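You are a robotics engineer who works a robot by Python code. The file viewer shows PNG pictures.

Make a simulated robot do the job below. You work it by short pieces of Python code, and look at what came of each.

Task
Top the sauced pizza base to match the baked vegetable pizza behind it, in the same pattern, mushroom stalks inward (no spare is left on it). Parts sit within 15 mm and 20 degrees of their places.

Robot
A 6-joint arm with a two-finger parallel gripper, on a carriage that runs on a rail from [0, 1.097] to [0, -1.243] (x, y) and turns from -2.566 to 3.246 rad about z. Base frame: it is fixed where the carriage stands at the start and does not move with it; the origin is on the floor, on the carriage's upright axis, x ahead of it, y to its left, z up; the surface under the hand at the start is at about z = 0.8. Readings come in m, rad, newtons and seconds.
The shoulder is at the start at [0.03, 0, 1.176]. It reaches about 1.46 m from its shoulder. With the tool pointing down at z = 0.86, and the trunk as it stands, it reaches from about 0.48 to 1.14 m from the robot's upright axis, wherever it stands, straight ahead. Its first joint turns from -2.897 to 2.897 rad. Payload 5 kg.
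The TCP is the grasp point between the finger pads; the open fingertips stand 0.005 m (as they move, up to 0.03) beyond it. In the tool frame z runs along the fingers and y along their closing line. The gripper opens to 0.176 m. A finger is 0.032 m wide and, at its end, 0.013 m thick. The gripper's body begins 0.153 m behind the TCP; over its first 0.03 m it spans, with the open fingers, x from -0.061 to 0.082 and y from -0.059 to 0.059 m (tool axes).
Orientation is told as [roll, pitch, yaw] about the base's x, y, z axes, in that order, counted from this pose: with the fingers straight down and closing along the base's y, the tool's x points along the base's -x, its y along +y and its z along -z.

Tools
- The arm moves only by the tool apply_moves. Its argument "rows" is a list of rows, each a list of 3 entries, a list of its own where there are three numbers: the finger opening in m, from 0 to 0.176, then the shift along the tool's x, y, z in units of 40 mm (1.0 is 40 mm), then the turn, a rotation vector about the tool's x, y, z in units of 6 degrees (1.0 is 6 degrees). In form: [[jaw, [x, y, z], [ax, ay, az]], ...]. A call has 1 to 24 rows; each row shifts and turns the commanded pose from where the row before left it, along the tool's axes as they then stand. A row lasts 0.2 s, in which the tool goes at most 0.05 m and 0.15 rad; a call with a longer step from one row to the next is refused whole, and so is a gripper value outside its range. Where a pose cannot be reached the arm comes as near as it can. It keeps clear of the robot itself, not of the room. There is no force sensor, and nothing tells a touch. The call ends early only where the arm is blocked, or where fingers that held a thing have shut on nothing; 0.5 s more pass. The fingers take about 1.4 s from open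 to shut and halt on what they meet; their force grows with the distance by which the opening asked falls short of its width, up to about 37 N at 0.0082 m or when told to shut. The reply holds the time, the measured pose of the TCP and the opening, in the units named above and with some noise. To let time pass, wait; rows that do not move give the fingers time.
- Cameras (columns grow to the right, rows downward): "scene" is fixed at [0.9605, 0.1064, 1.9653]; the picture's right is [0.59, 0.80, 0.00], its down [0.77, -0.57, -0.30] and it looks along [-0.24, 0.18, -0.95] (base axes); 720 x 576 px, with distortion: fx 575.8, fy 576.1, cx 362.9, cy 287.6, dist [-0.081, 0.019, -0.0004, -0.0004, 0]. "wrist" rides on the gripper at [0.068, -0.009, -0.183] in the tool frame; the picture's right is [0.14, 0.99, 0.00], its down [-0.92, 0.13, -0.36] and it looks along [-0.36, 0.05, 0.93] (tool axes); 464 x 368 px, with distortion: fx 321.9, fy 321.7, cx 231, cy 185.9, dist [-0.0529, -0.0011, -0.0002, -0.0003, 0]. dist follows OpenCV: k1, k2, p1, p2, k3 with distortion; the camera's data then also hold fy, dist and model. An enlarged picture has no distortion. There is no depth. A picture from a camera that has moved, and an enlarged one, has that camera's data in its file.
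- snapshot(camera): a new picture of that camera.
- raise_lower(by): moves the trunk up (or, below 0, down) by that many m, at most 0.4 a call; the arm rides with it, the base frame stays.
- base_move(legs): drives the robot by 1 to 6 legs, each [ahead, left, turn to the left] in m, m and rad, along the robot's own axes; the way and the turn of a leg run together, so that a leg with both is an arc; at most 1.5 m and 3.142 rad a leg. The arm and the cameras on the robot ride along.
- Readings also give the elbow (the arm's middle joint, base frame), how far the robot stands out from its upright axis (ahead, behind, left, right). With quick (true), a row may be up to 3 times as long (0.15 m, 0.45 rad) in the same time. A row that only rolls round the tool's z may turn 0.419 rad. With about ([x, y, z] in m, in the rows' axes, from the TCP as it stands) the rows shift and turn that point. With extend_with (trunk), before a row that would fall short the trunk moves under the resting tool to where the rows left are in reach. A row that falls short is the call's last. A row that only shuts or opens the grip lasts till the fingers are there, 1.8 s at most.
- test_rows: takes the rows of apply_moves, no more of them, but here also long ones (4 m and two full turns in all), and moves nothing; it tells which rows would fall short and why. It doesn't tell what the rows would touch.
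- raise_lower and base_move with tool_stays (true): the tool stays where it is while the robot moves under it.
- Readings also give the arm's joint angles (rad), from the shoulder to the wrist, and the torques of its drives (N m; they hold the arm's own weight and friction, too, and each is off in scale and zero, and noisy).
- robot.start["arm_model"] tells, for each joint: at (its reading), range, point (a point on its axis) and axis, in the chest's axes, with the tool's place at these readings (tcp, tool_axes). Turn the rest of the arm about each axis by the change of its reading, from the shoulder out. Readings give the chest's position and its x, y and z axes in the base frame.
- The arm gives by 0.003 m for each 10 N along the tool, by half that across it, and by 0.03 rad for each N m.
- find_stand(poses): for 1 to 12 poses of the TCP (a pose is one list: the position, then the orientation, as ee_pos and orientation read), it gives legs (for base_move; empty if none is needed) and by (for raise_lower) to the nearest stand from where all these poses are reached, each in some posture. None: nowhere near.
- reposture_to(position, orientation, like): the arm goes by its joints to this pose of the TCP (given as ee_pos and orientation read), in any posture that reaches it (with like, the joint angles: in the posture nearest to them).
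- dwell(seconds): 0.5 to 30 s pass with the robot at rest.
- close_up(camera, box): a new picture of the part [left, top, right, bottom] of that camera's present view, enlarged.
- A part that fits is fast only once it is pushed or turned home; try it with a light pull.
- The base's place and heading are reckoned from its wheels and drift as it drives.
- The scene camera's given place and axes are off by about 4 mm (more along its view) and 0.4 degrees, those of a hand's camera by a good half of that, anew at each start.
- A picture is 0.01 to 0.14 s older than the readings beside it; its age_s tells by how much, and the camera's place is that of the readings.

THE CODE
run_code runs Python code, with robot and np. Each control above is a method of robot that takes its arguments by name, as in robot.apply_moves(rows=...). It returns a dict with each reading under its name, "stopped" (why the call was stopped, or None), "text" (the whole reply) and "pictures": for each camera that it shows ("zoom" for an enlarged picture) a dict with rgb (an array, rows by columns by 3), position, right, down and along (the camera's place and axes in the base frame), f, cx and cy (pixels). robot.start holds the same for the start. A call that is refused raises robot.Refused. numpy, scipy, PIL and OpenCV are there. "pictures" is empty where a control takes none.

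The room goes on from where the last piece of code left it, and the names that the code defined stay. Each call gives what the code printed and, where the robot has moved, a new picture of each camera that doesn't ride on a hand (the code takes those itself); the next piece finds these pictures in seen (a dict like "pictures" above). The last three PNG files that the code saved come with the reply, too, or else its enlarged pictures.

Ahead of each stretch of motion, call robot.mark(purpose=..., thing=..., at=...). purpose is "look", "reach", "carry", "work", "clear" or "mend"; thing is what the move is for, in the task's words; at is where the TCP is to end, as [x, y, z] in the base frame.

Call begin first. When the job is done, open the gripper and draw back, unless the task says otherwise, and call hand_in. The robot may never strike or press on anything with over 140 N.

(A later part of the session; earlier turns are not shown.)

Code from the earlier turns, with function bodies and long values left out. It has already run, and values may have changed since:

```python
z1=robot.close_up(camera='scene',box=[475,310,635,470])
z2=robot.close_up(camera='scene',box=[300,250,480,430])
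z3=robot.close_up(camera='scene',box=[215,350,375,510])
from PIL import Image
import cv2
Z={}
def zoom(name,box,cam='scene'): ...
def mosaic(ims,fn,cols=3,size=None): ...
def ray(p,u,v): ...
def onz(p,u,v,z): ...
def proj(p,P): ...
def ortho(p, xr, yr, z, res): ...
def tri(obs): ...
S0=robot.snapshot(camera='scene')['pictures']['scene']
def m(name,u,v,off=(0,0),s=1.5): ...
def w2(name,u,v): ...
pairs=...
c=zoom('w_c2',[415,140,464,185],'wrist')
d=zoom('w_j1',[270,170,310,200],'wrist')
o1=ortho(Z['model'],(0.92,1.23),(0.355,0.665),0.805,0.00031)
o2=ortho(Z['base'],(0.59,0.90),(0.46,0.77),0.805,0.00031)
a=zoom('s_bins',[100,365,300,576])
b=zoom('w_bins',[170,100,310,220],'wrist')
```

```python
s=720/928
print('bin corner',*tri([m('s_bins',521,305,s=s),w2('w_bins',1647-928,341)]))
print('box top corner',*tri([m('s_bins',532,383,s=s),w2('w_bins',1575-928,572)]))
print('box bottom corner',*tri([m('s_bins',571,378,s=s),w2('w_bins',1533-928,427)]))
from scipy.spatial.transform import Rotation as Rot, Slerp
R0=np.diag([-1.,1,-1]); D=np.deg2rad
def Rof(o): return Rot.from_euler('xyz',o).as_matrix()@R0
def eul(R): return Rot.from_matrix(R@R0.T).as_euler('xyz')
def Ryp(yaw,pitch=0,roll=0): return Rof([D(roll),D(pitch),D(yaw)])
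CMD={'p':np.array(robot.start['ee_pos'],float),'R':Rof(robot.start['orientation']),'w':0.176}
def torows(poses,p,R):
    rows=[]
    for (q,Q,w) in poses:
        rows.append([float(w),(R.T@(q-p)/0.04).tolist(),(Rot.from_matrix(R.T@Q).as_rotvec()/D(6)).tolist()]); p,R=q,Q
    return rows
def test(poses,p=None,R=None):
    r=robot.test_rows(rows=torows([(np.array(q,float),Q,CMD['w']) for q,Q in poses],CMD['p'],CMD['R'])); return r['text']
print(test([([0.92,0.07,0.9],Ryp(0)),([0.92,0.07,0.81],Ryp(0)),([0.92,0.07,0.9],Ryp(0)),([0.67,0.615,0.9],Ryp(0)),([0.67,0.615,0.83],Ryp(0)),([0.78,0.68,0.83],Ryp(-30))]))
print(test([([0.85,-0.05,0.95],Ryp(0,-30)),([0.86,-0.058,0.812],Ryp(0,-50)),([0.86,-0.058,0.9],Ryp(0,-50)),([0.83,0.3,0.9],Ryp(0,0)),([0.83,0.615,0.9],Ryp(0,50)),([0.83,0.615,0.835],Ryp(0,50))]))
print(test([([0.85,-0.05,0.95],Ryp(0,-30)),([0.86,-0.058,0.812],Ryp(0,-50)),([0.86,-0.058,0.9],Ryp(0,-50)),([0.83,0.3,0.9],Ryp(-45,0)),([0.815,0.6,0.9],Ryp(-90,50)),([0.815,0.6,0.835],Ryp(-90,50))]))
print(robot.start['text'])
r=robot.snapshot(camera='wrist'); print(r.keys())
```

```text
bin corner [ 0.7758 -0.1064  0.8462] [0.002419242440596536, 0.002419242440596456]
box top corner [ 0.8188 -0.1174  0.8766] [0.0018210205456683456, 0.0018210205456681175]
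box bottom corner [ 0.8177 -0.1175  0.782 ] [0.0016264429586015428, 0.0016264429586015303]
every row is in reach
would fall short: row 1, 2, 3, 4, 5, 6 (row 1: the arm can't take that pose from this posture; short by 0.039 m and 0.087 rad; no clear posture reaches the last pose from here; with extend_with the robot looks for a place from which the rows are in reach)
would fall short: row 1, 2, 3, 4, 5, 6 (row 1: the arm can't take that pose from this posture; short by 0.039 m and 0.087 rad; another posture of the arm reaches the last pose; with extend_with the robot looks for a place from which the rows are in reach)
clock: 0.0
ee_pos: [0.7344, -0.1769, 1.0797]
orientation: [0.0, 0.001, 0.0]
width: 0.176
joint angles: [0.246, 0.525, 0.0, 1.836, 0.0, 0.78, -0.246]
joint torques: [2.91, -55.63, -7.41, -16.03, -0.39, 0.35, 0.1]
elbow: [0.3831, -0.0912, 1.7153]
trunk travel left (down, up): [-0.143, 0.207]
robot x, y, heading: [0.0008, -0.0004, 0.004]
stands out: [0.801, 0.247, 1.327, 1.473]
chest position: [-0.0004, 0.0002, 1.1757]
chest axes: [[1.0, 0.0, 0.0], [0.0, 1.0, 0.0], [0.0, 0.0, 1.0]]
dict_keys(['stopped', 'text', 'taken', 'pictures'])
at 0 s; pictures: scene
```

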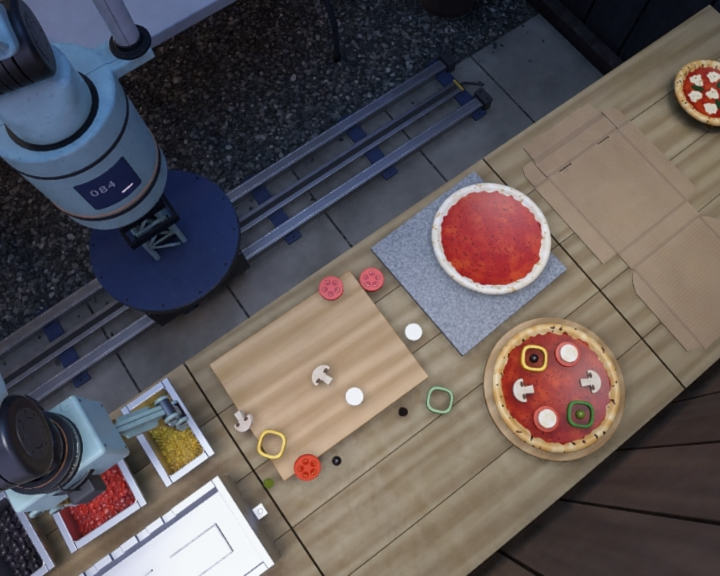

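```python
AM=robot.start['arm_model']; q_at=np.array(AM['at']); rng=np.array(AM['range'])
CH=np.array(robot.start['chest position'])
def fk(q,ch=None):
    R=np.eye(3);t=np.zeros(3);pts=[]
    for i in range(7):
        a=np.array(AM['axis'][i]);p=np.array(AM['point'][i]); pts.append(R@p+t)
        if np.linalg.norm(a)<.5: continue
        Ri=Rot.from_rotvec(a/np.linalg.norm(a)*(q[i]-q_at[i])).as_matrix()
        t=t+R@(p-Ri@p);R=R@Ri
    ch=CH if ch is None else ch
    return R@np.array(AM['tcp'])+t+ch,R@np.array(AM['tool_axes']).T,np.array(pts)+ch
from scipy.optimize import least_squares
idx=[0,1,3,4,5,6]
def ik(p,R,q0):
    def f(x):
        q=np.zeros(7);q[idx]=x;P,Q,_=fk(q)
        return np.r_[P-p,0.3*Rot.from_matrix(Q@R.T).as_rotvec(),1e-4*(x-np.array(q0)[idx])]
    s=least_squares(f,np.array(q0)[idx]);q=np.zeros(7);q[idx]=s.x;return q,np.linalg.norm(s.fun[:6])
q=q_at
for p,R in [([0.92,0.07,0.9],Ryp(0)),([0.92,0.07,0.81],Ryp(0)),([0.67,0.615,0.83],Ryp(0)),([0.82,0.615,0.83],Ryp(0)),([0.63,0.27,0.83],Ryp(0)),([0.74,-0.03,0.83],Ryp(0)),([0.86,-0.058,0.9],Ryp(-3.86,0)),([0.86,-0.058,0.9],Ryp(-3.86,-30)),([0.86,-0.058,0.9],Ryp(-3.86,-50)),([0.86,-0.058,0.81],Ryp(-3.86,-50)),([0.86,-0.058,0.81],Ryp(5,-50))]:
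    q,e=ik(np.array(p),R,q);print(p,np.rad2deg(eul(R)),q,round(e,5))
# olive cut face: fit a circle in 3D to both views
sp=[(515,352),(540,361),(553,388),(551,425),(532,461),(505,480),(477,484),(452,470),(441,440),(447,405),(466,374),(490,357)]
wp=[(337,501),(362,474),(410,450),(470,431),(530,419),(575,416),(598,427),(578,452),(530,474),(470,494),(410,509),(362,513)]
def fit_circle(obs,c0,th0,ph0,r0):
    def f(x):
        c=x[:3];th,ph,r=x[3:6];n=np.array([np.sin(th)*np.cos(ph),np.sin(th)*np.sin(ph),np.cos(th)])
        e1=np.cross(n,[0,0,1.]);e1/=np.linalg.norm(e1);e2=np.cross(n,e1);t=np.linspace(0,2*np.pi,1500)
        out=[]
        for j,(p,pts) in enumerate(obs):
            uv=proj(p,c+r*(np.cos(t)[:,None]*e1+np.sin(t)[:,None]*e2))+(x[6:8] if j==0 else 0)
            sc=np.linalg.norm(c-p['position'])/p['f']*1000
            out+= [cv2.pointPolygonTest(uv.astype(np.float32),(float(a),float(b)),True)*sc for a,b in pts]
        return np.r_[out,x[6:8]*1e-3]
    s=least_squares(f,np.r_[c0,th0,ph0,r0,1.,1.],diff_step=1e-3,x_scale=[.001,.001,.001,.1,.1,.001,5,5]);return s.x,np.abs(s.fun).max()
x,e=fit_circle([(Z['s_j1'],sp),(Z['w_c'],[(a/2,b/2) for a,b in wp])],[0.88,-0.061,0.792],D(50),D(15),0.0095)
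print(x,np.rad2deg(x[3:5]),e)
```

```text
[0.92, 0.07, 0.9] [0. 0. 0.] [-0.0782  0.9009  0.      1.4828 -0.      0.7577  0.0783] 0.0
[0.92, 0.07, 0.81] [0. 0. 0.] [-0.0782  1.0002  0.      1.4866 -0.      0.6548  0.0783] 0.0
[0.67, 0.615, 0.83] [0. 0. 0.] [-0.7649  0.9713  0.      1.5041 -0.      0.666   0.7651] 0.0
[0.82, 0.615, 0.83] [0. 0. 0.] [-0.661   1.119   0.      1.1192 -0.      0.9033  0.6611] 0.0
[0.63, 0.27, 0.83] [0. 0. 0.] [-0.4223  0.7827  0.      2.0901 -0.0001  0.2687  0.4225] 0.0
[0.74, -0.03, 0.83] [0. 0. 0.] [ 0.0425  0.8163  0.      1.9673 -0.0001  0.3579 -0.0423] 0.0
[0.86, -0.058, 0.9] [ 0.    0.   -3.86] [ 0.07    0.8331  0.      1.6556 -0.      0.6528 -0.0025] 0.0
[0.86, -0.058, 0.9] [ -0.   -30.    -3.86] [ 0.0707  0.7491  0.      2.0725 -0.0078 -0.2037  0.0048] 0.0
[0.86, -0.058, 0.9] [  0.   -50.    -3.86] [ 0.0712  0.8285  0.      2.2635 -0.0038 -0.8231  0.0002] 0.0
[0.86, -0.058, 0.81] [  0.   -50.    -3.86] [ 0.0712  0.9865  0.      2.2277 -0.0035 -0.9454 -0.0004] 0.0
[0.86, -0.058, 0.81] [ -0. -50.   5.] [ 0.1387  0.9867  0.      2.2181 -0.2149 -0.9344 -0.0176] 0.0
[  0.8887  -0.0525   0.7738   0.8394   0.459    0.0096 -97.6985  -0.2798] [48.0928 26.2983] 0.37412481665506947
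at 0 s; pictures: none, as the robot has not moved
```

```python
LM={};OBS=[];VIEWS={}
def zoom_at(cam,base,P,half):
    uv=proj(base,P); h,w=base['rgb'].shape[:2]
    if (np.array(P)-base['position'])@base['along']<0.05: return None
    r=max(half*base['f']/((np.array(P)-base['position'])@base['along']),12)
    if not(6<uv[0]<w-6 and 6<uv[1]<h-6): return None
    box=[int(max(0,uv[0]-r*1.25)),int(max(0,uv[1]-r)),int(min(w,uv[0]+r*1.25)),int(min(h,uv[1]+r))]
    return robot.close_up(camera=cam,box=box)['pictures']['zoom']
def basis(n):
    n=np.array(n,float)/np.linalg.norm(n);e1=np.array([1.,0,0])-n*n[0];e1/=np.linalg.norm(e1);return e1,np.cross(n,e1)
def patch(p,P,n,half,res=0.0003):
    e1,e2=basis(n);k=int(half/res);g=np.arange(-k,k+1)*res;A,B=np.meshgrid(g,g)
    uv=proj(p,P+A[...,None]*e1+B[...,None]*e2).astype(np.float32)
    im=cv2.remap(cv2.GaussianBlur(p['rgb'].astype(np.float32).mean(2),(0,0),1.0),uv[...,0],uv[...,1],cv2.INTER_LINEAR,borderMode=cv2.BORDER_REPLICATE)
    return cv2.GaussianBlur(im,(0,0),1.2)-cv2.GaussianBlur(im,(0,0),8)
def add_lm(name,P,half,n=(0,0,1)):
    P=np.array(P,float);z=zoom_at('scene',S0,P,half*2.5)
    LM[name]=dict(P=P.copy(),P0=P.copy(),n=n,half=half,ref=z,T=patch(z,P,n,half),alive=True)
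    OBS.append((name,'scene',{k:v for k,v in z.items() if k!='rgb'},proj(z,P)))
CAL={'scene':np.zeros(6),'wrist':np.zeros(6)};VD={}
def corr(p,cam,vid=None,cal=None,vd=None):
    c=(CAL[cam] if cal is None else cal)
    if vd is None: vd=VD.get(vid,np.zeros(6))
    c=c+vd
    M=np.array([p['right'],p['down'],p['along']]).T;U,_,Vt=np.linalg.svd(M);M=U@Vt
    M2=M@Rot.from_rotvec(c[3:]).as_matrix();q=dict(p)
    q['position']=np.array(p['position'])+M@c[:3];q['right'],q['down'],q['along']=M2.T;return q
def observe(vid,thr=0.7,verbose=True):
    W=robot.snapshot(camera='wrist')['pictures']['wrist'];VIEWS[vid]=W;got=[]
    for name,L in LM.items():
        if not L['alive']: continue
        d=L['P']-W['position']
        if d@W['along']/np.linalg.norm(d)<0.65: continue
        z=zoom_at('wrist',corr(W,'wrist'),L['P'],L['half']*1.4+0.012)
        if z is None: continue
        zc=corr(z,'wrist');I=patch(zc,L['P'],L['n'],L['half']+0.014)
        c=cv2.matchTemplate(I,L['T'],cv2.TM_CCOEFF_NORMED);j,i=np.unravel_index(c.argmax(),c.shape)
        if c.max()<thr or not(0<i<c.shape[1]-1 and 0<j<c.shape[0]-1): continue
        di=.5*(c[j,i-1]-c[j,i+1])/(c[j,i-1]-2*c[j,i]+c[j,i+1]);dj=.5*(c[j-1,i]-c[j+1,i])/(c[j-1,i]-2*c[j,i]+c[j+1,i])
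        e1,e2=basis(L['n']);o=(c.shape[0]-1)/2;sh=((i+di-o)*e1+(j+dj-o)*e2)*0.0003
        OBS.append((name,vid,{k:v for k,v in z.items() if k!='rgb'},proj(zc,L['P']+sh)));got.append((name,round(float(c.max()),2),(sh[:2]*1000).round(1).tolist()))
    if verbose: print(vid,got)
    return W
def sP(P,z): 
    u,v=proj(S0,np.array(P));return onz(S0,u,v,z)
add_lm('j1',onz(Z['s_j1'],270,222,0.78),0.009);add_lm('j2',onz(Z['s_j2'],326,218,0.78),0.009)
add_lm('j3',onz(*m('s_bins',786,566,s=720/928),0.78),0.012)
add_lm('j4',sP([0.90-179*0.00031,0.77-147*0.00031,0.805],0.78),0.012)
add_lm('j5',sP([1.35-299*.00125,1.2-379*.00125,0.8],0.78),0.012);add_lm('j6',sP([1.35-195*.00125,1.2-379*.00125,0.8],0.78),0.012)
add_lm('mushA',onz(*m('mushA',1207,583,off=(960,386)),0.806),0.017)
add_lm('mushB',onz(*m('mushB',239,199),0.8),0.016,n=(0,-0.55,0.83))
add_lm('tomC',onz(*m('tomC',1205,202,off=(960,0)),0.802),0.017,n=(0.42,0,0.9))
add_lm('tomA',onz(*m('tomA',240,189),0.805),0.017);add_lm('tomB',onz(*m('tomB',725,194,off=(480,0)),0.788),0.017)
for k,(x_,y_) in {'b0':(0.743,0.6145),'b1':(0.815,0.6145),'b2':(0.671,0.6145),'b3':(0.743,0.69),'b4':(0.743,0.54),'m0':(1.071,0.512)}.items(): add_lm(k,[x_,y_,0.805],0.022)
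for k,(x_,y_) in {'g1':(0.86,0.45),'g2':(0.65,0.44)}.items(): add_lm(k,[x_,y_,0.792],0.022)
_=observe('v0',0.55)
a=zoom('f_l',[30,120,110,215],'wrist');b=zoom('f_r',[345,160,435,255],'wrist')
mosaic([a['rgb'],b['rgb']],'a.png',2,(928,748))
TP0=(CMD['p'].copy(),CMD['R'].copy())
for z,sg in((a,-1),(b,1)):
    print([ (proj(z,TP0[0]+TP0[1]@np.array([sx*0.016,sg*0.088,0.005]))*2).round() for sx in(1,-1)])
```

```text
v0 [('j1', 0.97, [-2.4, 2.6]), ('j2', 0.96, [-4.9, 2.1]), ('j3', 0.98, [-0.2, 3.0]), ('mushA', 0.87, [-5.7, 3.4]), ('mushB', 0.83, [-3.9, 2.7]), ('tomC', 0.97, [-3.8, 2.2])]
[array([630., 108.]), array([639., 494.])]
[array([346.,  93.]), array([233., 446.])]
at 0 s; pictures: a.png
```

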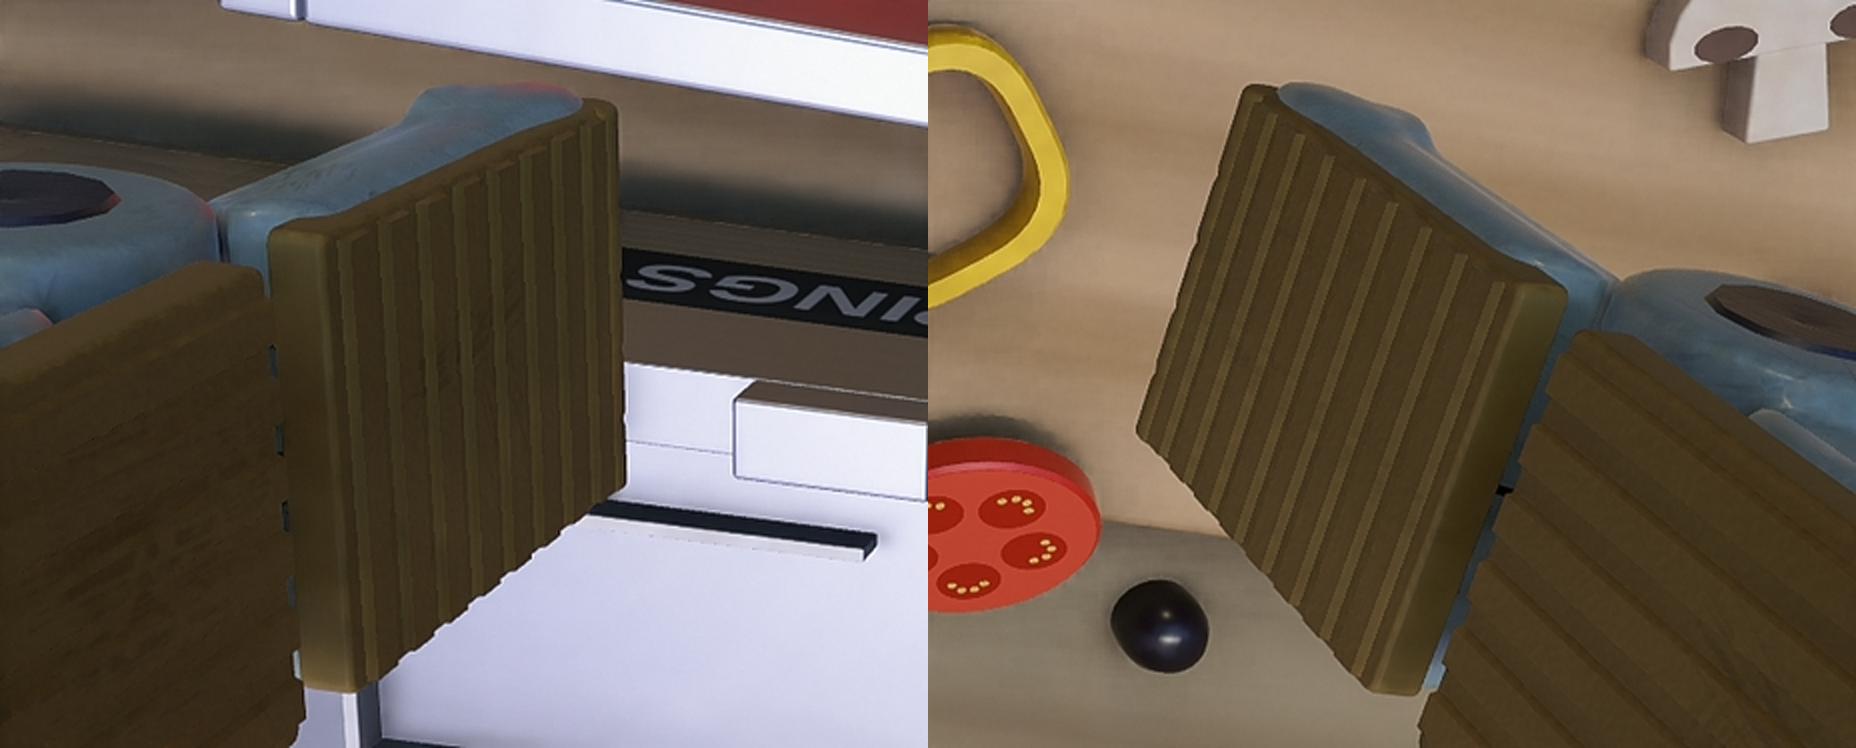

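```python
LOG=[]
def plan(wps,w=None,step=0.046,ang=0.135,blend=0.05,slow_end=True,slow_start=False,wfrom=0.0):
    P=[CMD['p']]+[np.array(a,float) for a,_ in wps];Rs=[CMD['R']]+[b for _,b in wps]
    sl=Slerp(np.arange(len(Rs)),Rot.from_matrix(np.array(Rs)))
    pos=lambda t:np.array([np.interp(t,np.arange(len(P)),np.array(P)[:,k]) for k in range(3)]).T
    t=np.linspace(0,len(P)-1,200*(len(P)-1)+1);X=pos(t)
    for i in range(1,len(P)-1):
        la,lb=np.linalg.norm(P[i]-P[i-1]),np.linalg.norm(P[i+1]-P[i])
        if min(la,lb)<1e-4: continue
        ta,tb=i-min(.5,blend/la),i+min(.5,blend/lb);A,B=pos(ta),pos(tb)
        k=(t>=ta)&(t<=tb);u=np.interp(t[k],[ta,i,tb],[0,.5,1])[:,None];X[k]=(1-u)**2*A+2*u*(1-u)*P[i]+u**2*B
    Q=sl(t);dl=np.linalg.norm(np.diff(X,axis=0),axis=1);da=(Q[:-1].inv()*Q[1:]).magnitude()
    s=np.cumsum(dl);lim=np.full_like(dl,step)
    if slow_end: lim=np.minimum(lim,0.008+0.8*(s[-1]-s))
    if slow_start: lim=np.minimum(lim,0.010+0.8*s)
    c=np.r_[0,np.cumsum(np.maximum(dl/lim,da/ang))];n=max(1,int(np.ceil(c[-1])))
    tt=np.interp(np.linspace(0,c[-1],n+1)[1:],c,t);tt[-1]=t[-1]
    w=CMD['w'] if w is None else w
    return [(np.array([np.interp(a,t,X[:,k]) for k in range(3)]),sl(a).as_matrix(),w if a>=wfrom else CMD['w']) for a in tt]
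def run(poses):
    global LAST
    for i in range(0,len(poses),24):
        ch=poses[i:i+24];r=robot.apply_moves(rows=torows(ch,CMD['p'],CMD['R']));LAST=r
        CMD.update(p=ch[-1][0],R=ch[-1][1],w=ch[-1][2])
        e=np.array(r['ee_pos'])-CMD['p'];ea=Rot.from_matrix(Rof(r['orientation'])@CMD['R'].T).as_rotvec()
        LOG.append((CMD['p'].copy(),CMD['R'].copy(),r['ee_pos'],r['orientation'],r['joint angles'],r['joint torques'],r['width']))
        print(len(ch),'rows; t',r['clock'],'pos',r['ee_pos'],'err mm',(e*1000).round(1),'ang',ea.round(4),'w',r['width'],'q',r['joint angles'],'tau',r['joint torques'],'chest',r['chest position'],'STOP' if r['stopped'] else '',r['stopped'] or '')
        if r['stopped']: print(r['text']); raise RuntimeError('stopped')
    return r
def go(wps,**k): return run(plan(wps,**k))
def grip(w): return run([(CMD['p'],CMD['R'],w)])
tA=LM['tomA']['P'];print(tA)
robot.mark(purpose='reach',thing='tomato slice',at=[float(tA[0]),float(tA[1]),0.828])
r=go([([tA[0],tA[1],0.885],Ryp(-20))],w=0.068)
print(r['text'],r['pictures'].keys())
W=observe('v1',0.55)
Image.fromarray(cv2.resize(W['rgb'],None,fx=2,fy=2,interpolation=cv2.INTER_CUBIC)).save('a.png')
z=zoom('f1',[145,100,315,236],'wrist');Image.fromarray(cv2.resize(z['rgb'],None,fx=3,fy=3,interpolation=cv2.INTER_CUBIC)).save('b.png')
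print(CMD['R'].T@(W['position']-CMD['p']),CMD['R'].T@np.array([W['right'],W['down'],W['along']]).T)
```

```text
[0.63   0.2666 0.805 ]
13 rows; t 3.2 pos [0.6319, 0.2657, 0.8835] err mm [ 1.9 -0.9 -1.5] ang [-0.0036 -0.004   0.0021] w 0.068 q [-0.417, 0.702, 0.0, 2.089, -0.014, 0.351, 0.778] tau [3.83, -58.57, -5.98, -7.91, -0.26, 0.47, 0.1] chest [-0.0004, 0.0002, 1.1758]  
clock: 3.2
ee_pos: [0.6319, 0.2657, 0.8835]
orientation: [-0.002, -0.005, -0.347]
width: 0.068
joint angles: [-0.417, 0.702, 0.0, 2.089, -0.014, 0.351, 0.778]
joint torques: [3.83, -58.57, -5.98, -7.91, -0.26, 0.47, 0.1]
elbow: [0.4433, 0.1848, 1.6481]
joints allow a turn about the tool's z of: [2.269, -3.665]
trunk travel left (down, up): [-0.143, 0.207]
robot x, y, heading: [0.0008, -0.0004, 0.004]
stands out: [0.699, 0.247, 1.327, 1.473]
chest position: [-0.0004, 0.0002, 1.1758]
chest axes: [[1.0, 0.0, 0.0], [0.0, 1.0, 0.0], [0.0, 0.0, 1.0]] dict_keys([])
v1 [('mushA', 0.76, [1.0, -8.2]), ('tomA', 0.73, [-3.2, -5.4]), ('g1', 0.67, [7.4, 1.4]), ('g2', 0.85, [-0.5, 1.1])]
[ 0.0661 -0.0096 -0.1817] [[ 0.1393 -0.9223 -0.3607]
 [ 0.9902  0.1319  0.0453]
 [ 0.0058 -0.3635  0.9316]]
at 3 s; pictures: scene, a.png, b.png
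```

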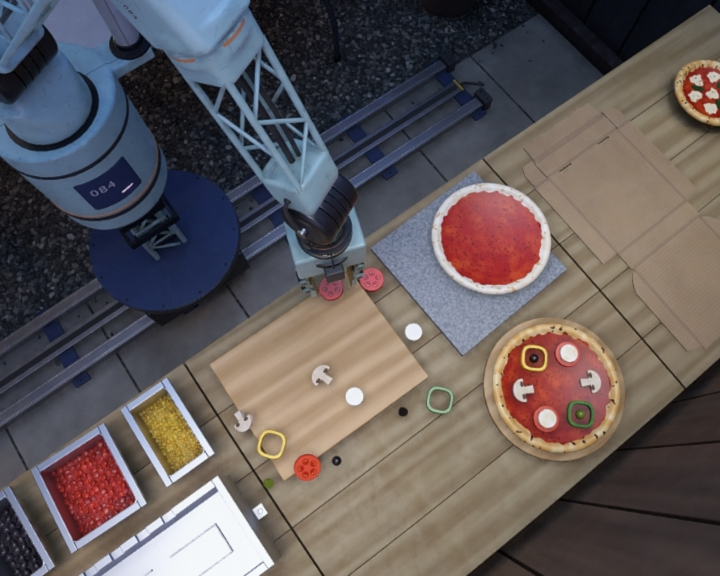

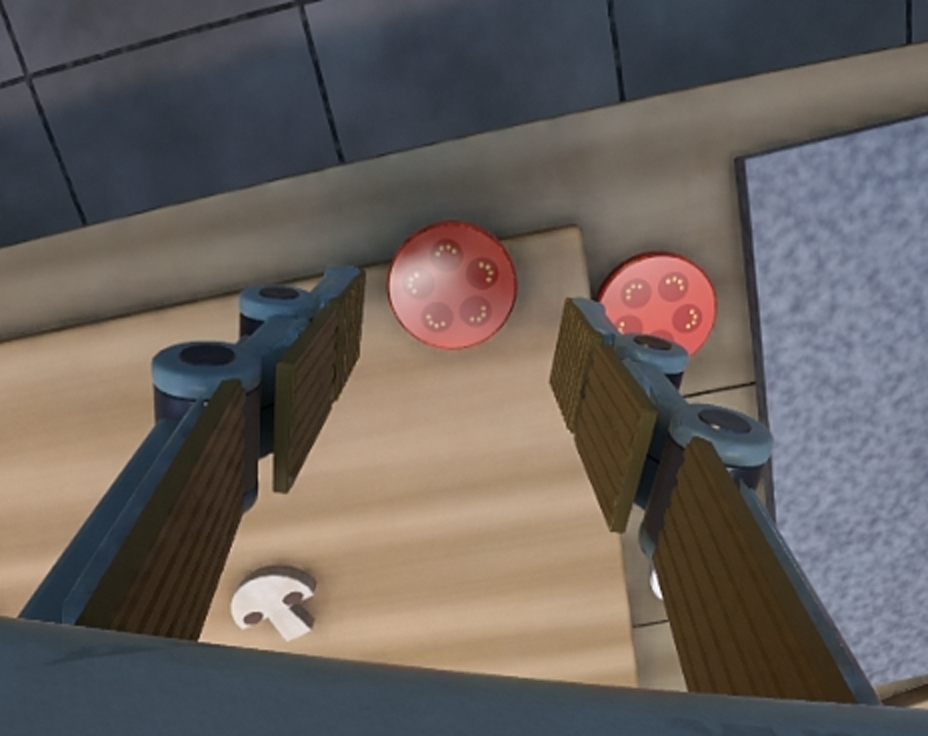

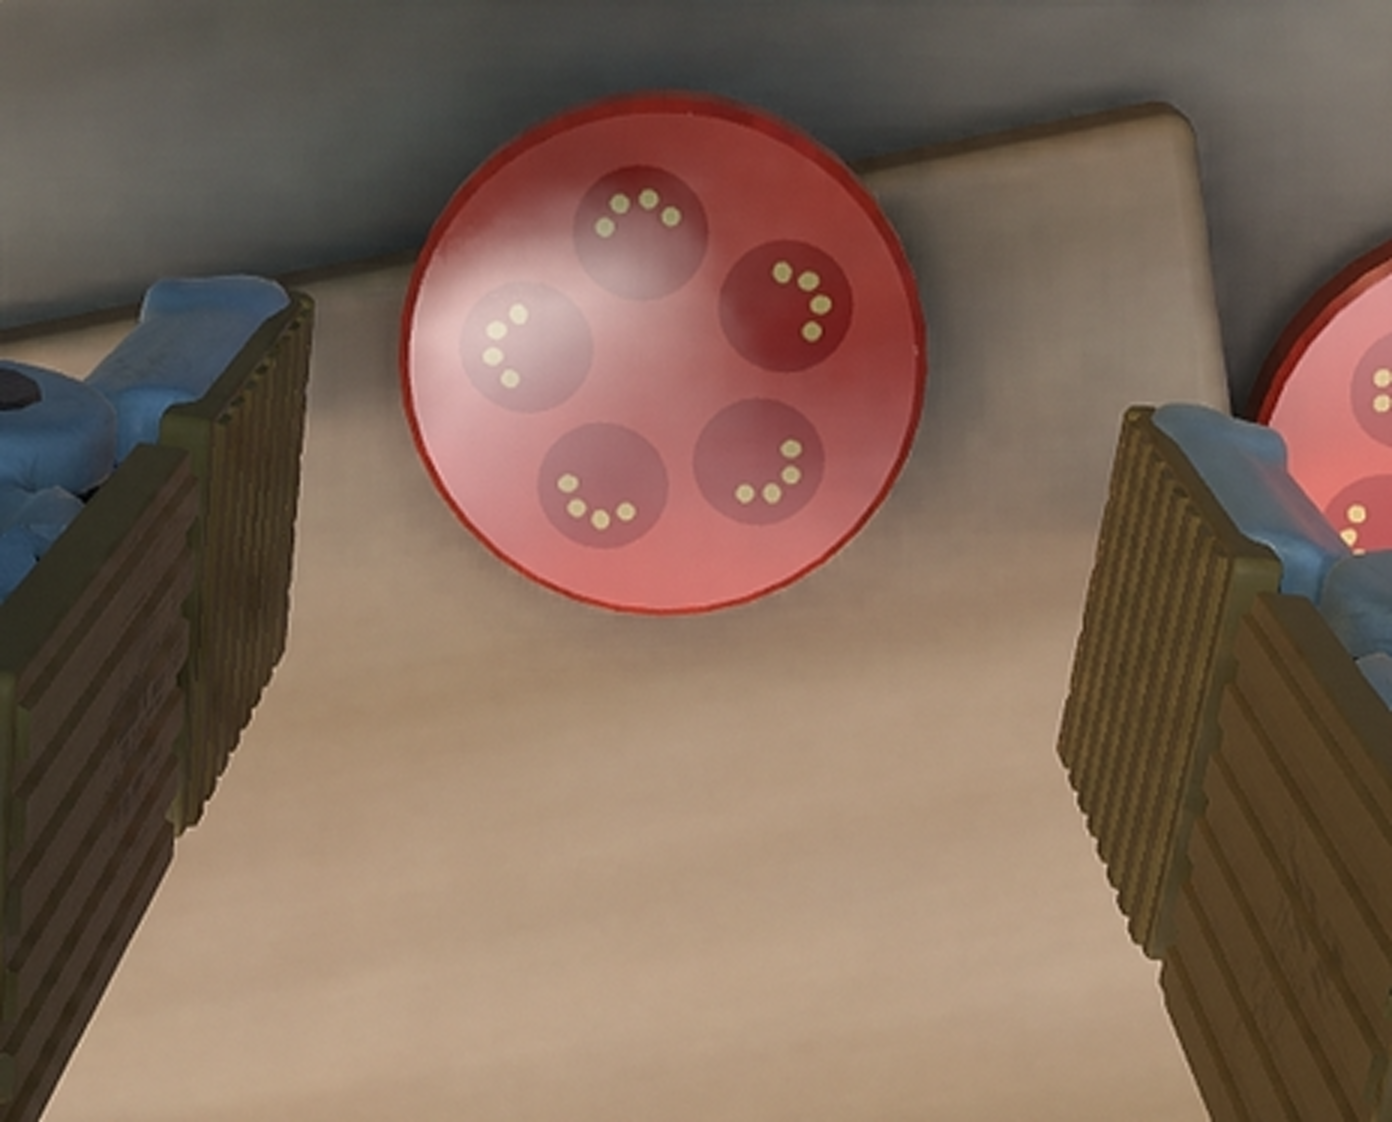

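```python
a_=np.array([-0.3595,0.0500,0.9318]);a_/=np.linalg.norm(a_);r_=np.array([0.1377,0.9905,0]);r_-=a_*(r_@a_);r_/=np.linalg.norm(r_)
MT=np.array([r_,np.cross(a_,r_),a_]).T;CT=np.array([0.0678,-0.0094,-0.183])
def intool(p):
    q=dict(p);q['position']=CT;q['right'],q['down'],q['along']=MT.T;return q
def toolpose(p):
    M=np.array([p['right'],p['down'],p['along']]).T;U,_,Vt=np.linalg.svd(M);R=U@Vt@MT.T;return p['position']-R@CT,R
FO=[]  # (pic, uv, sx, sy, width, key)
def u3(u,v,s=3): return np.array([(u+.5)/s-.5,(v+.5)/s-.5])
for z,uv,sx,sy in [('f_l',(617,112),1,-1),('f_l',(626,487),-1,-1),('f_r',(315,93),1,1),('f_r',(208,432),-1,1)]: FO.append((intool(Z[z]),u3(*uv,2),sx,sy,0.176))
for uv,sx,sy in [((313,303),1,-1),((285,657),-1,-1),((1126,414),1,1),((1057,748),-1,1)]: FO.append((intool(Z['f1']),u3(*uv),sx,sy,0.068))
TABLE=['j1','j2','j3','j4','j5','j6'];SAME=[TABLE,['mushA','tomA'],['g1','g2'],['b0','b1','b2','b3','b4']]
def ba(verbose=True):
    names=[n for n in LM if sum(o[0]==n for o in OBS)>1];vids=sorted({o[1] for o in OBS if o[1]!='scene'});ws=sorted({f[4] for f in FO})
    ob=[o for o in OBS if o[0] in names]
    def un(x):
        k=12+3*len(names);k2=k+6*len(vids)
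        return x[:6],x[6:12],dict(zip(names,x[12:k].reshape(-1,3))),dict(zip(vids,x[k:k2].reshape(-1,6))),dict(zip(ws,x[k2:-1].reshape(-1,2))),x[-1]
    def f(x):
        cs,cw,P,vd,ex,hw=un(x);out=[]
        for n,v,p,uv in ob:
            q=corr(p,'scene',cal=cs) if v=='scene' else corr(p,'wrist',cal=cw,vd=vd[v])
            out+=list((proj(q,P[n])-uv)/p['f']*((P[n]-p['position'])@p['along'])/0.0004)
        for p,uv,sx,sy,w in FO:
            out+=list((proj(corr(p,'wrist',cal=cw),[sx*hw,sy*(w+ex[w][1])/2,ex[w][0]])-uv)/p['f']*0.21/0.0004)
        out+=list(cs/np.array([.004,.004,.007,.007,.007,.007]))+list(cw/np.array([.0024,.0024,.004,.004,.004,.004]))
        for v in vids: out+=list(vd[v]/np.array([.0005]*3+[.0012]*3))
        for w in ws: out.append(ex[w][1]/0.0007)
        out.append((ex[0.176][0]-0.0045)/0.0007);out.append((hw-0.0157)/0.0004)
        for g in SAME:
            zs=np.array([P[n][2] for n in g if n in P])
            if len(zs)>1: out+=list((zs-zs.mean())/(0.0005 if g is not SAME[1] else 0.001))
        return np.array(out)
    x0=np.r_[CAL['scene'],CAL['wrist'],np.concatenate([LM[n]['P'] for n in names]),np.concatenate([VD.get(v,np.zeros(6)) for v in vids]),np.concatenate([[0.005 if w>0.17 else 0.028,0] for w in ws]),0.016]
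    s=least_squares(f,x0,x_scale=0.001,loss='soft_l1',f_scale=1.5,max_nfev=30)
    cs,cw,P,vd,ex,hw=un(s.x);CAL['scene'],CAL['wrist']=cs,cw;VD.update(vd)
    sd=un(np.sqrt(np.diag(np.linalg.inv(s.jac.T@s.jac))))
    for n in names: LM[n]['P']=P[n]
    if verbose:
        print('scene',cs,'\nwrist',cw,'\next',ex,sd[4],'hw',hw)
        for n in names: print(n,P[n],sd[2][n])
        res=s.fun[:2*len(ob)].reshape(-1,2);print('big res',[(o[0],o[1],r.round(1).tolist()) for o,r in zip(ob,res) if np.abs(r).max()>1.5]);print('finger res',s.fun[2*len(ob):2*len(ob)+2*len(FO)].round(1))
ba()
print(toolpose(VIEWS['v1'])[0],fk(LAST['joint angles'])[0],toolpose(VIEWS['v0'])[0])
```

```text
scene [-0.0008 -0.0011  0.0003  0.003  -0.0049  0.0003] 
wrist [ 0.0005  0.0012 -0.0015 -0.0019 -0.      0.0017] 
ext {0.068: array([0.029 , 0.0003]), 0.176: array([ 0.0046, -0.0001])} {0.068: array([0.0012, 0.0005]), 0.176: array([0.0007, 0.0007])} hw 0.01556148794178902
j1 [ 0.8344 -0.0742  0.7964] [0.0011 0.0009 0.0019]
j2 [ 0.7023 -0.0742  0.7963] [0.001  0.0009 0.0019]
j3 [ 0.9685 -0.0755  0.7964] [0.0013 0.0011 0.0019]
mushA [0.7646 0.1408 0.8177] [0.0009 0.0008 0.0015]
mushB [ 0.7462 -0.0388  0.8166] [0.001  0.0009 0.0019]
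tomC [0.8941 0.0155 0.8154] [0.0011 0.001  0.0019]
tomA [0.6255 0.2624 0.8174] [0.0007 0.0007 0.0018]
g1 [0.8535 0.4428 0.8083] [0.0012 0.001  0.0019]
g2 [0.6463 0.4329 0.8085] [0.0009 0.0011 0.0019]
big res []
finger res [-0.2  0.2 -0.  -0.1  0.1 -0.4 -0.1  0.1  0.3  0.2  0.1 -0.6 -0.2 -0.2
 -0.   0.9]
[0.6314 0.2649 0.8837] [0.6313 0.2651 0.8833] [ 0.7355 -0.1779  1.0799]
at 3 s; pictures: none, as the robot has not moved
```

```python
def CS(p): return corr(p,'scene')
def CW(p,v=None): return corr(p,'wrist',v)
def draw(p,pts,scale=2,col=(0,255,0),im=None,line=False):
    if im is None: im=cv2.resize(p['rgb'],None,fx=scale,fy=scale,interpolation=cv2.INTER_CUBIC)
    uv=((proj(p,np.array(pts))+.5)*scale-.5).round().astype(np.int32)
    if line: cv2.polylines(im,[uv],True,col,1,cv2.LINE_AA)
    else:
        for a in uv: cv2.drawMarker(im,tuple(int(b) for b in a),col,cv2.MARKER_CROSS,12,1)
    return im
def tips(p,R,w,ext=0.029,th=0.013):
    return [[p+R@np.array([sx*0.0157,sg*(w/2+t),ext]) for sx,t in((1,0),(-1,0),(-1,th),(1,th))] for sg in(-1,1)]
tp,tR=toolpose(VIEWS['v1'])
z=CS(zoom('s_f',[290,250,380,315]));im=None
for T in tips(tp,tR,0.068): im=draw(z,T,2,im=im,line=True)
Image.fromarray(im).save('a.png')
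# mushroom thickness
def height(p,top,bot,ztop):
    P=onz(p,*top,ztop);hs=np.arange(0,0.03,0.0001);e=np.linalg.norm(proj(p,P-hs[:,None]*np.array([0,0,1.]))-bot,axis=1);return hs[e.argmin()],e.min()
print('mush th',height(CW(Z['w_c2']),u3(374,634,2),u3(322,604,2),0.8177),height(CW(Z['w_c2']),u3(215,484,2),u3(163,455,2),0.8177))
z=zoom('w_g',[350,60,400,100],'wrist');z2_=zoom('w_m',[105,272,170,325],'wrist');mosaic([z['rgb'],z2_['rgb']],'b.png',2,(928,748))
```

```text
mush th (np.float64(0.0081), np.float64(0.2610715006184231)) (np.float64(0.008400000000000001), np.float64(0.24715438692915917))
at 3 s; pictures: a.png, b.png
```

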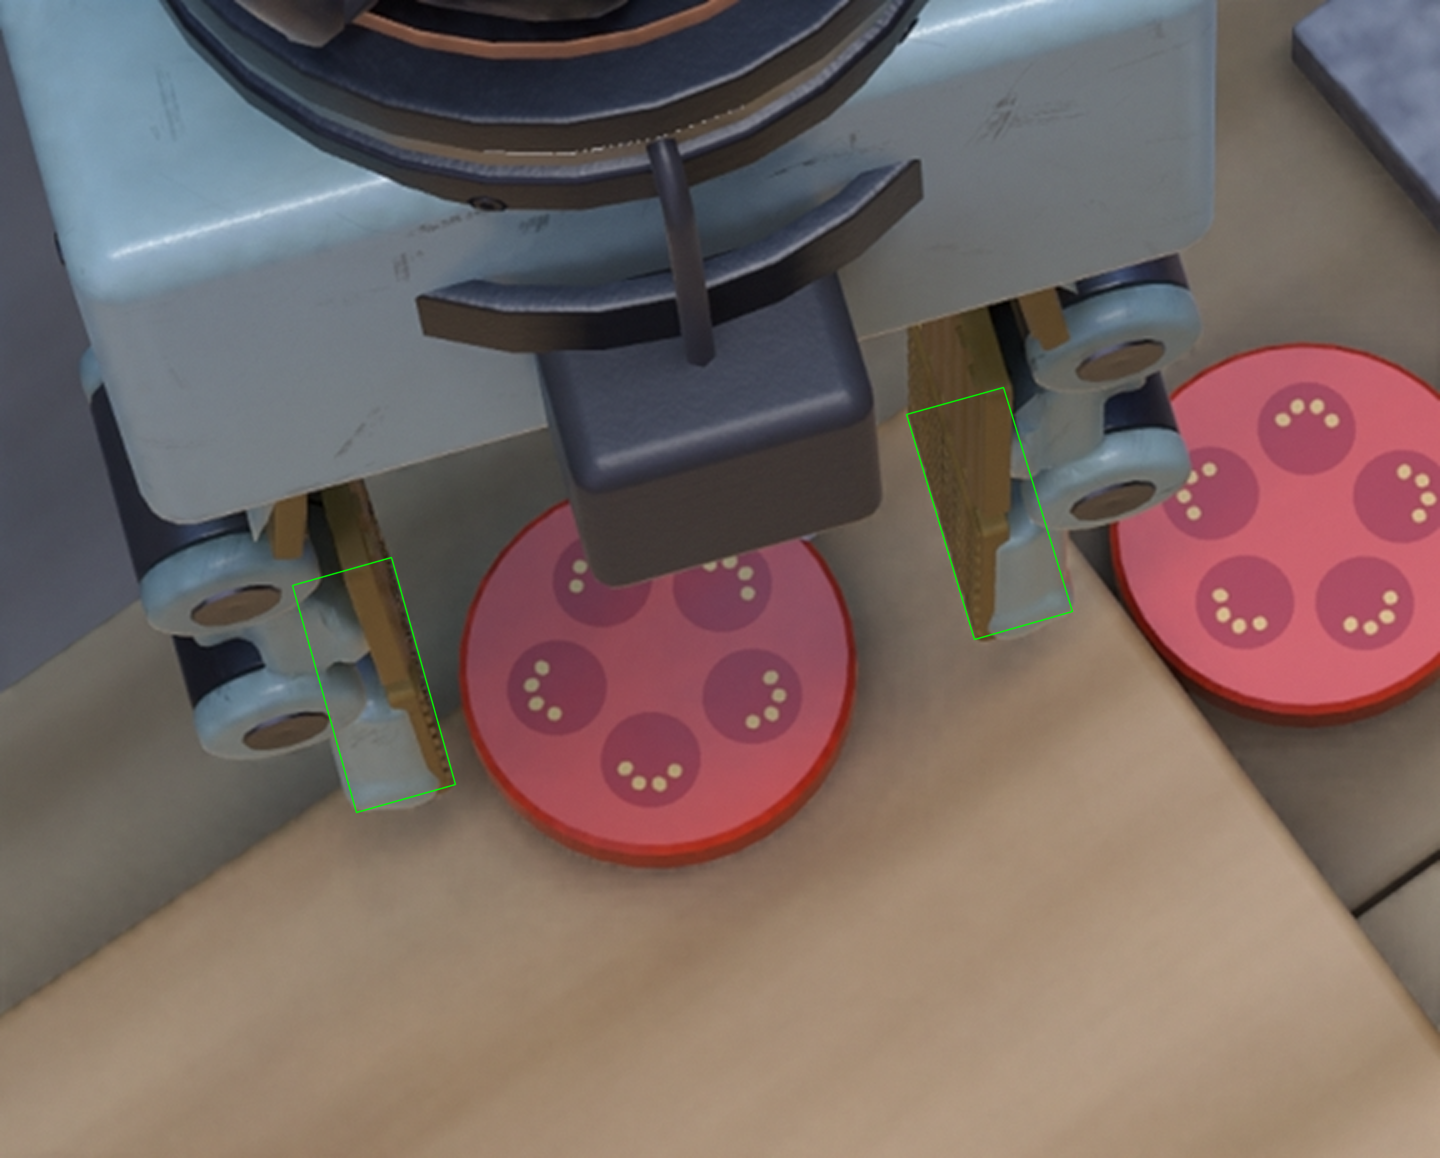

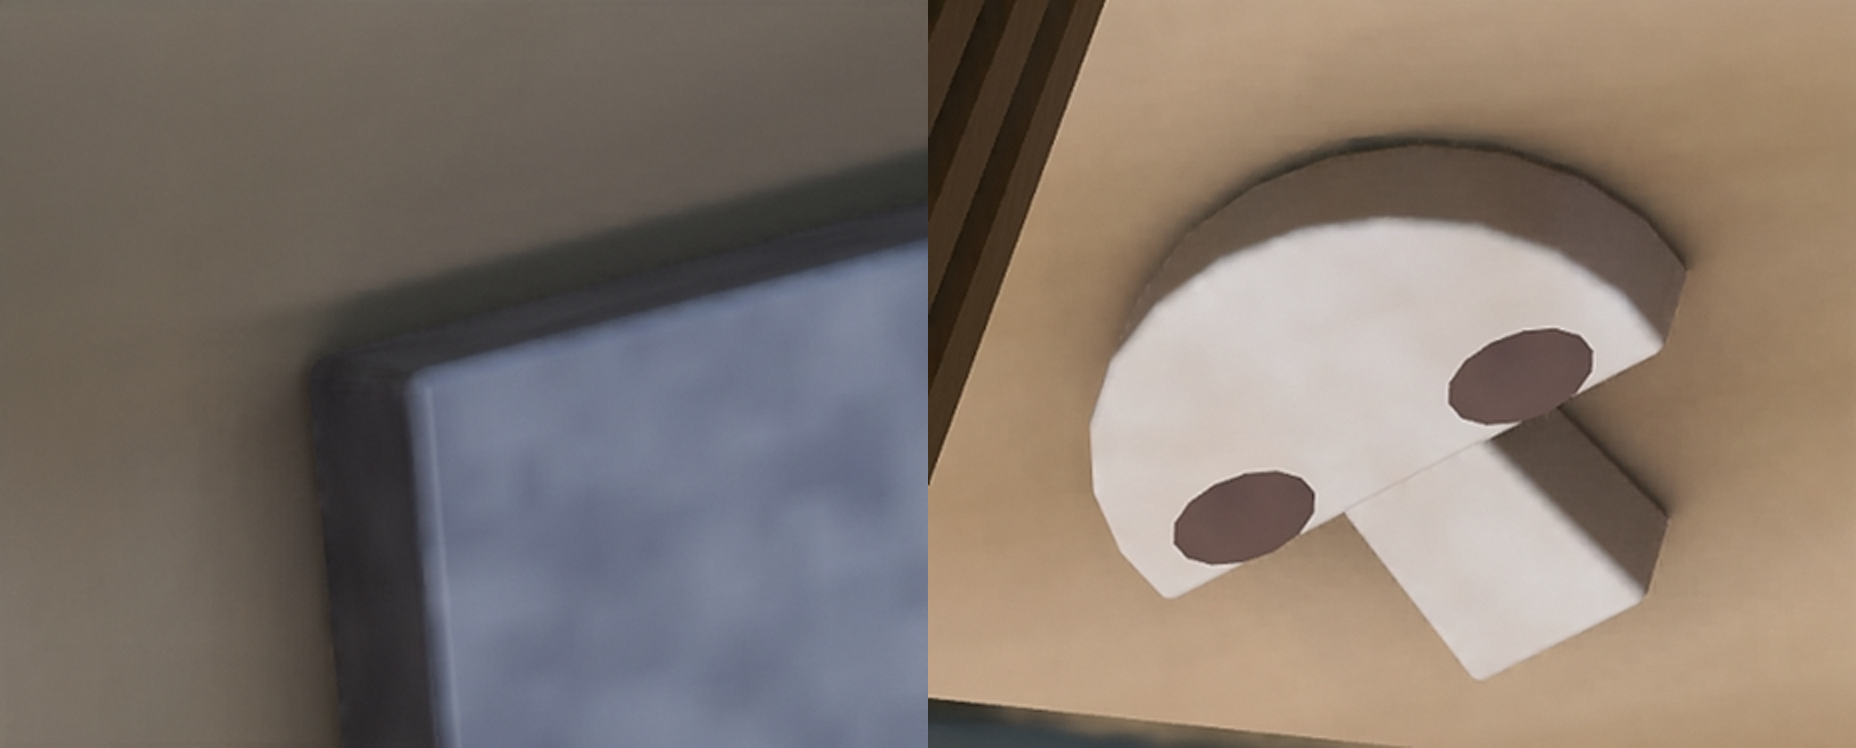

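```python
CMD['p']=CMD['p']+np.array([0.0012,-0.0013,-0.0008])
zz=CW(Z['f1'],'v1');A=onz(zz,*u3(400,350),0.8165);B=onz(zz,*u3(928,355),0.8165);print('dia',np.linalg.norm(A-B))
cc=np.mean([onz(zz,*u3(*c),0.8174) for c in [(641,233),(786,306),(759,461),(603,485),(526,347)]],0);print(cc)
def wshot(fn='a.png',box=(165,110,295,214),scale=2,name='wz'):
    z=zoom(name,list(box),'wrist');im=cv2.resize(z['rgb'],None,fx=scale,fy=scale,interpolation=cv2.INTER_CUBIC)
    if fn: Image.fromarray(im).save(fn)
    return z
def mark(pu,th,at): robot.mark(purpose=pu,thing=th,at=[float(a) for a in at])
G=np.array([cc[0],cc[1],0.840]);mark('reach','tomato slice',G)
go([(G,Ryp(-20))])
z=wshot('a.png');print(toolpose(z)[0])
_=observe('v2',0.6)
grip(0.046)
z=wshot('b.png',name='held');print(toolpose(z)[0])
```

```text
dia 0.05190619634078978
[0.6253 0.2622 0.8174]
3 rows; t 4.1 pos [0.6267, 0.2628, 0.8405] err mm [1.4 0.6 0.5] ang [-0.0007 -0.0019  0.0011] w 0.0686 q [-0.415, 0.763, 0.0, 2.107, -0.007, 0.271, 0.771] tau [3.56, -56.07, -7.07, -6.46, -0.19, 0.38, -0.13] chest [-0.0006, -0.0, 1.1758]  
[0.6254 0.2622 0.8419]
v2 [('tomA', 0.94, [-0.8, -0.4])]
1 rows; t 5.5 pos [0.627, 0.2625, 0.841] err mm [1.7 0.3 1. ] ang [-0.0007 -0.0019  0.0011] w 0.0468 q [-0.415, 0.761, 0.0, 2.107, -0.005, 0.272, 0.768] tau [1.28, -56.07, -7.28, -3.5, 0.11, 0.52, -0.14] chest [-0.0005, -0.0, 1.1757]  
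[0.627  0.2624 0.8419]
at 6 s; pictures: scene, a.png, b.png
```

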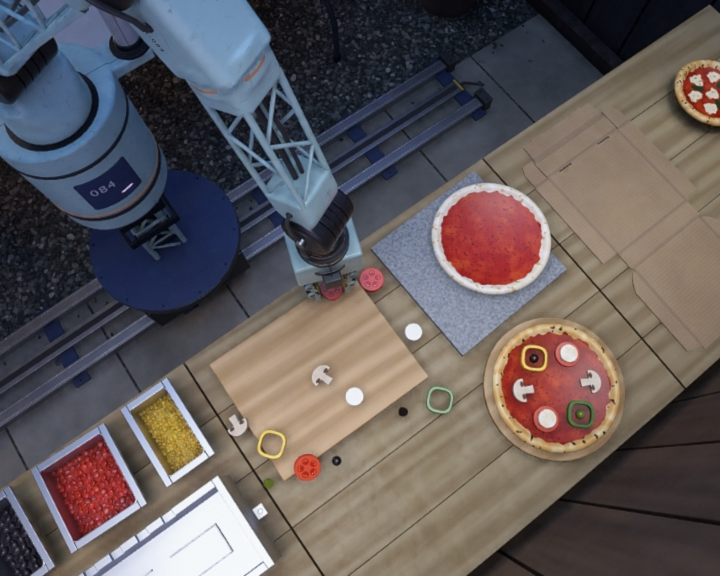

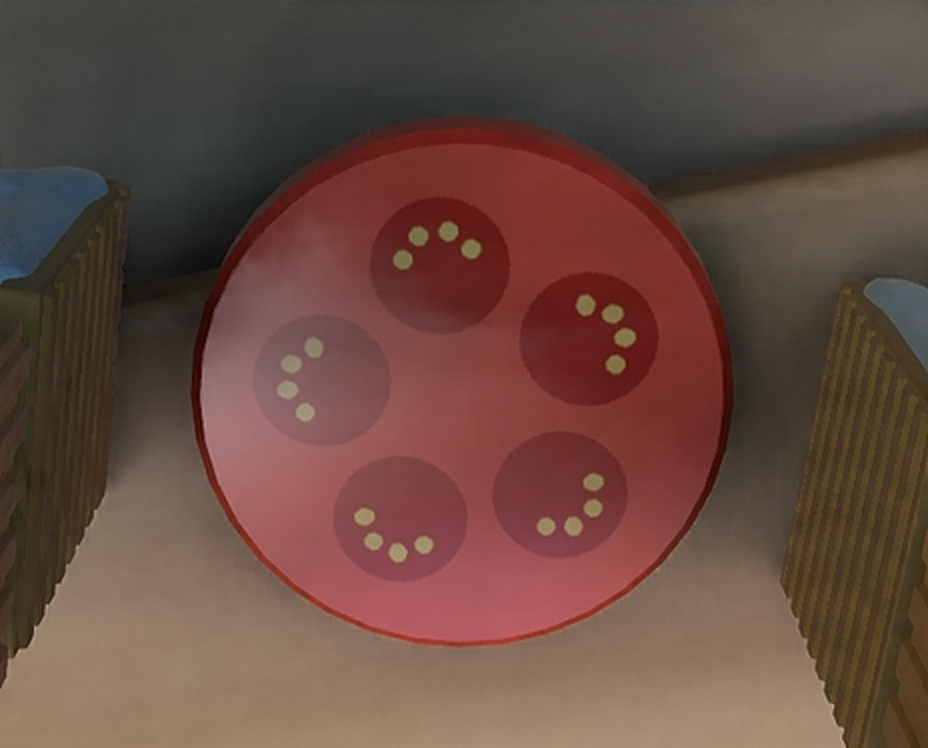

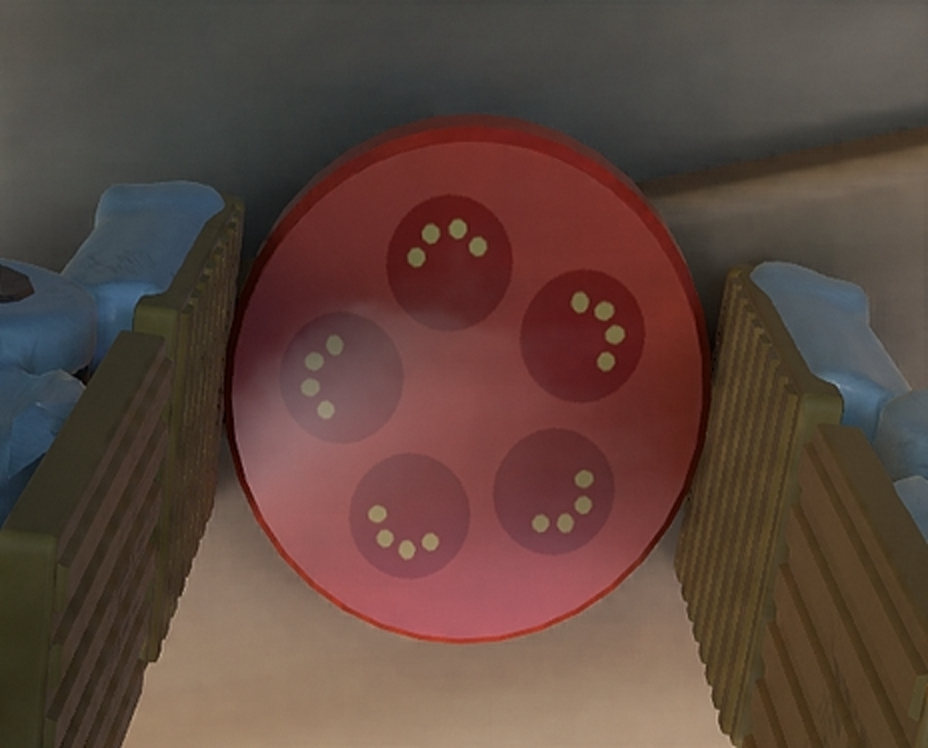

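```python
LM['tomA']['alive']=False;LM['mushB']['alive']=False
a=zoom('chk',[215,350,375,510]);old=z3['pictures']['zoom']['rgb']
b=zoom('chk2',[300,250,480,430]);old2=z2['pictures']['zoom']['rgb']
mosaic([a['rgb'],(a['rgb']//2+old//2),b['rgb'],(b['rgb']//2+old2//2)],'a.png',2)
for uv,sx,sy in [((243,205),1,-1),((724,272),1,1),((676,568),-1,1)]: FO.append((intool(Z['held']),u3(*uv,2),sx,sy,0.0468))
ba()
```

```text
scene [-0.0009 -0.001   0.0004  0.0031 -0.005   0.0003] 
wrist [ 0.0007  0.0013 -0.0015 -0.0014 -0.0005  0.0015] 
ext {0.0468: array([ 0.0296, -0.    ]), 0.068: array([0.029 , 0.0003]), 0.176: array([ 0.0046, -0.0001])} {0.0468: array([0.0013, 0.0005]), 0.068: array([0.0012, 0.0005]), 0.176: array([0.0007, 0.0006])} hw 0.015546921519581649
j1 [ 0.8342 -0.0743  0.7963] [0.0011 0.0009 0.0018]
j2 [ 0.7021 -0.0743  0.7962] [0.001  0.0008 0.0018]
j3 [ 0.9683 -0.0757  0.7962] [0.0013 0.0011 0.0018]
mushA [0.7645 0.1406 0.8175] [0.0009 0.0008 0.0014]
mushB [ 0.746  -0.039   0.8165] [0.001  0.0008 0.0019]
tomC [0.8939 0.0153 0.8153] [0.0011 0.0009 0.0018]
tomA [0.6252 0.2623 0.817 ] [0.0006 0.0005 0.0017]
g1 [0.8533 0.4427 0.808 ] [0.0012 0.0009 0.0019]
g2 [0.6461 0.4329 0.8082] [0.0008 0.0009 0.0019]
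big res []
finger res [-0.2  0.2 -0.1 -0.1  0.1 -0.4 -0.1  0.2  0.3  0.3  0.  -0.7 -0.2 -0.1
 -0.1  0.8  0.1  0.2  0.9 -0.3 -0.6  0. ]
at 6 s; pictures: a.png
```

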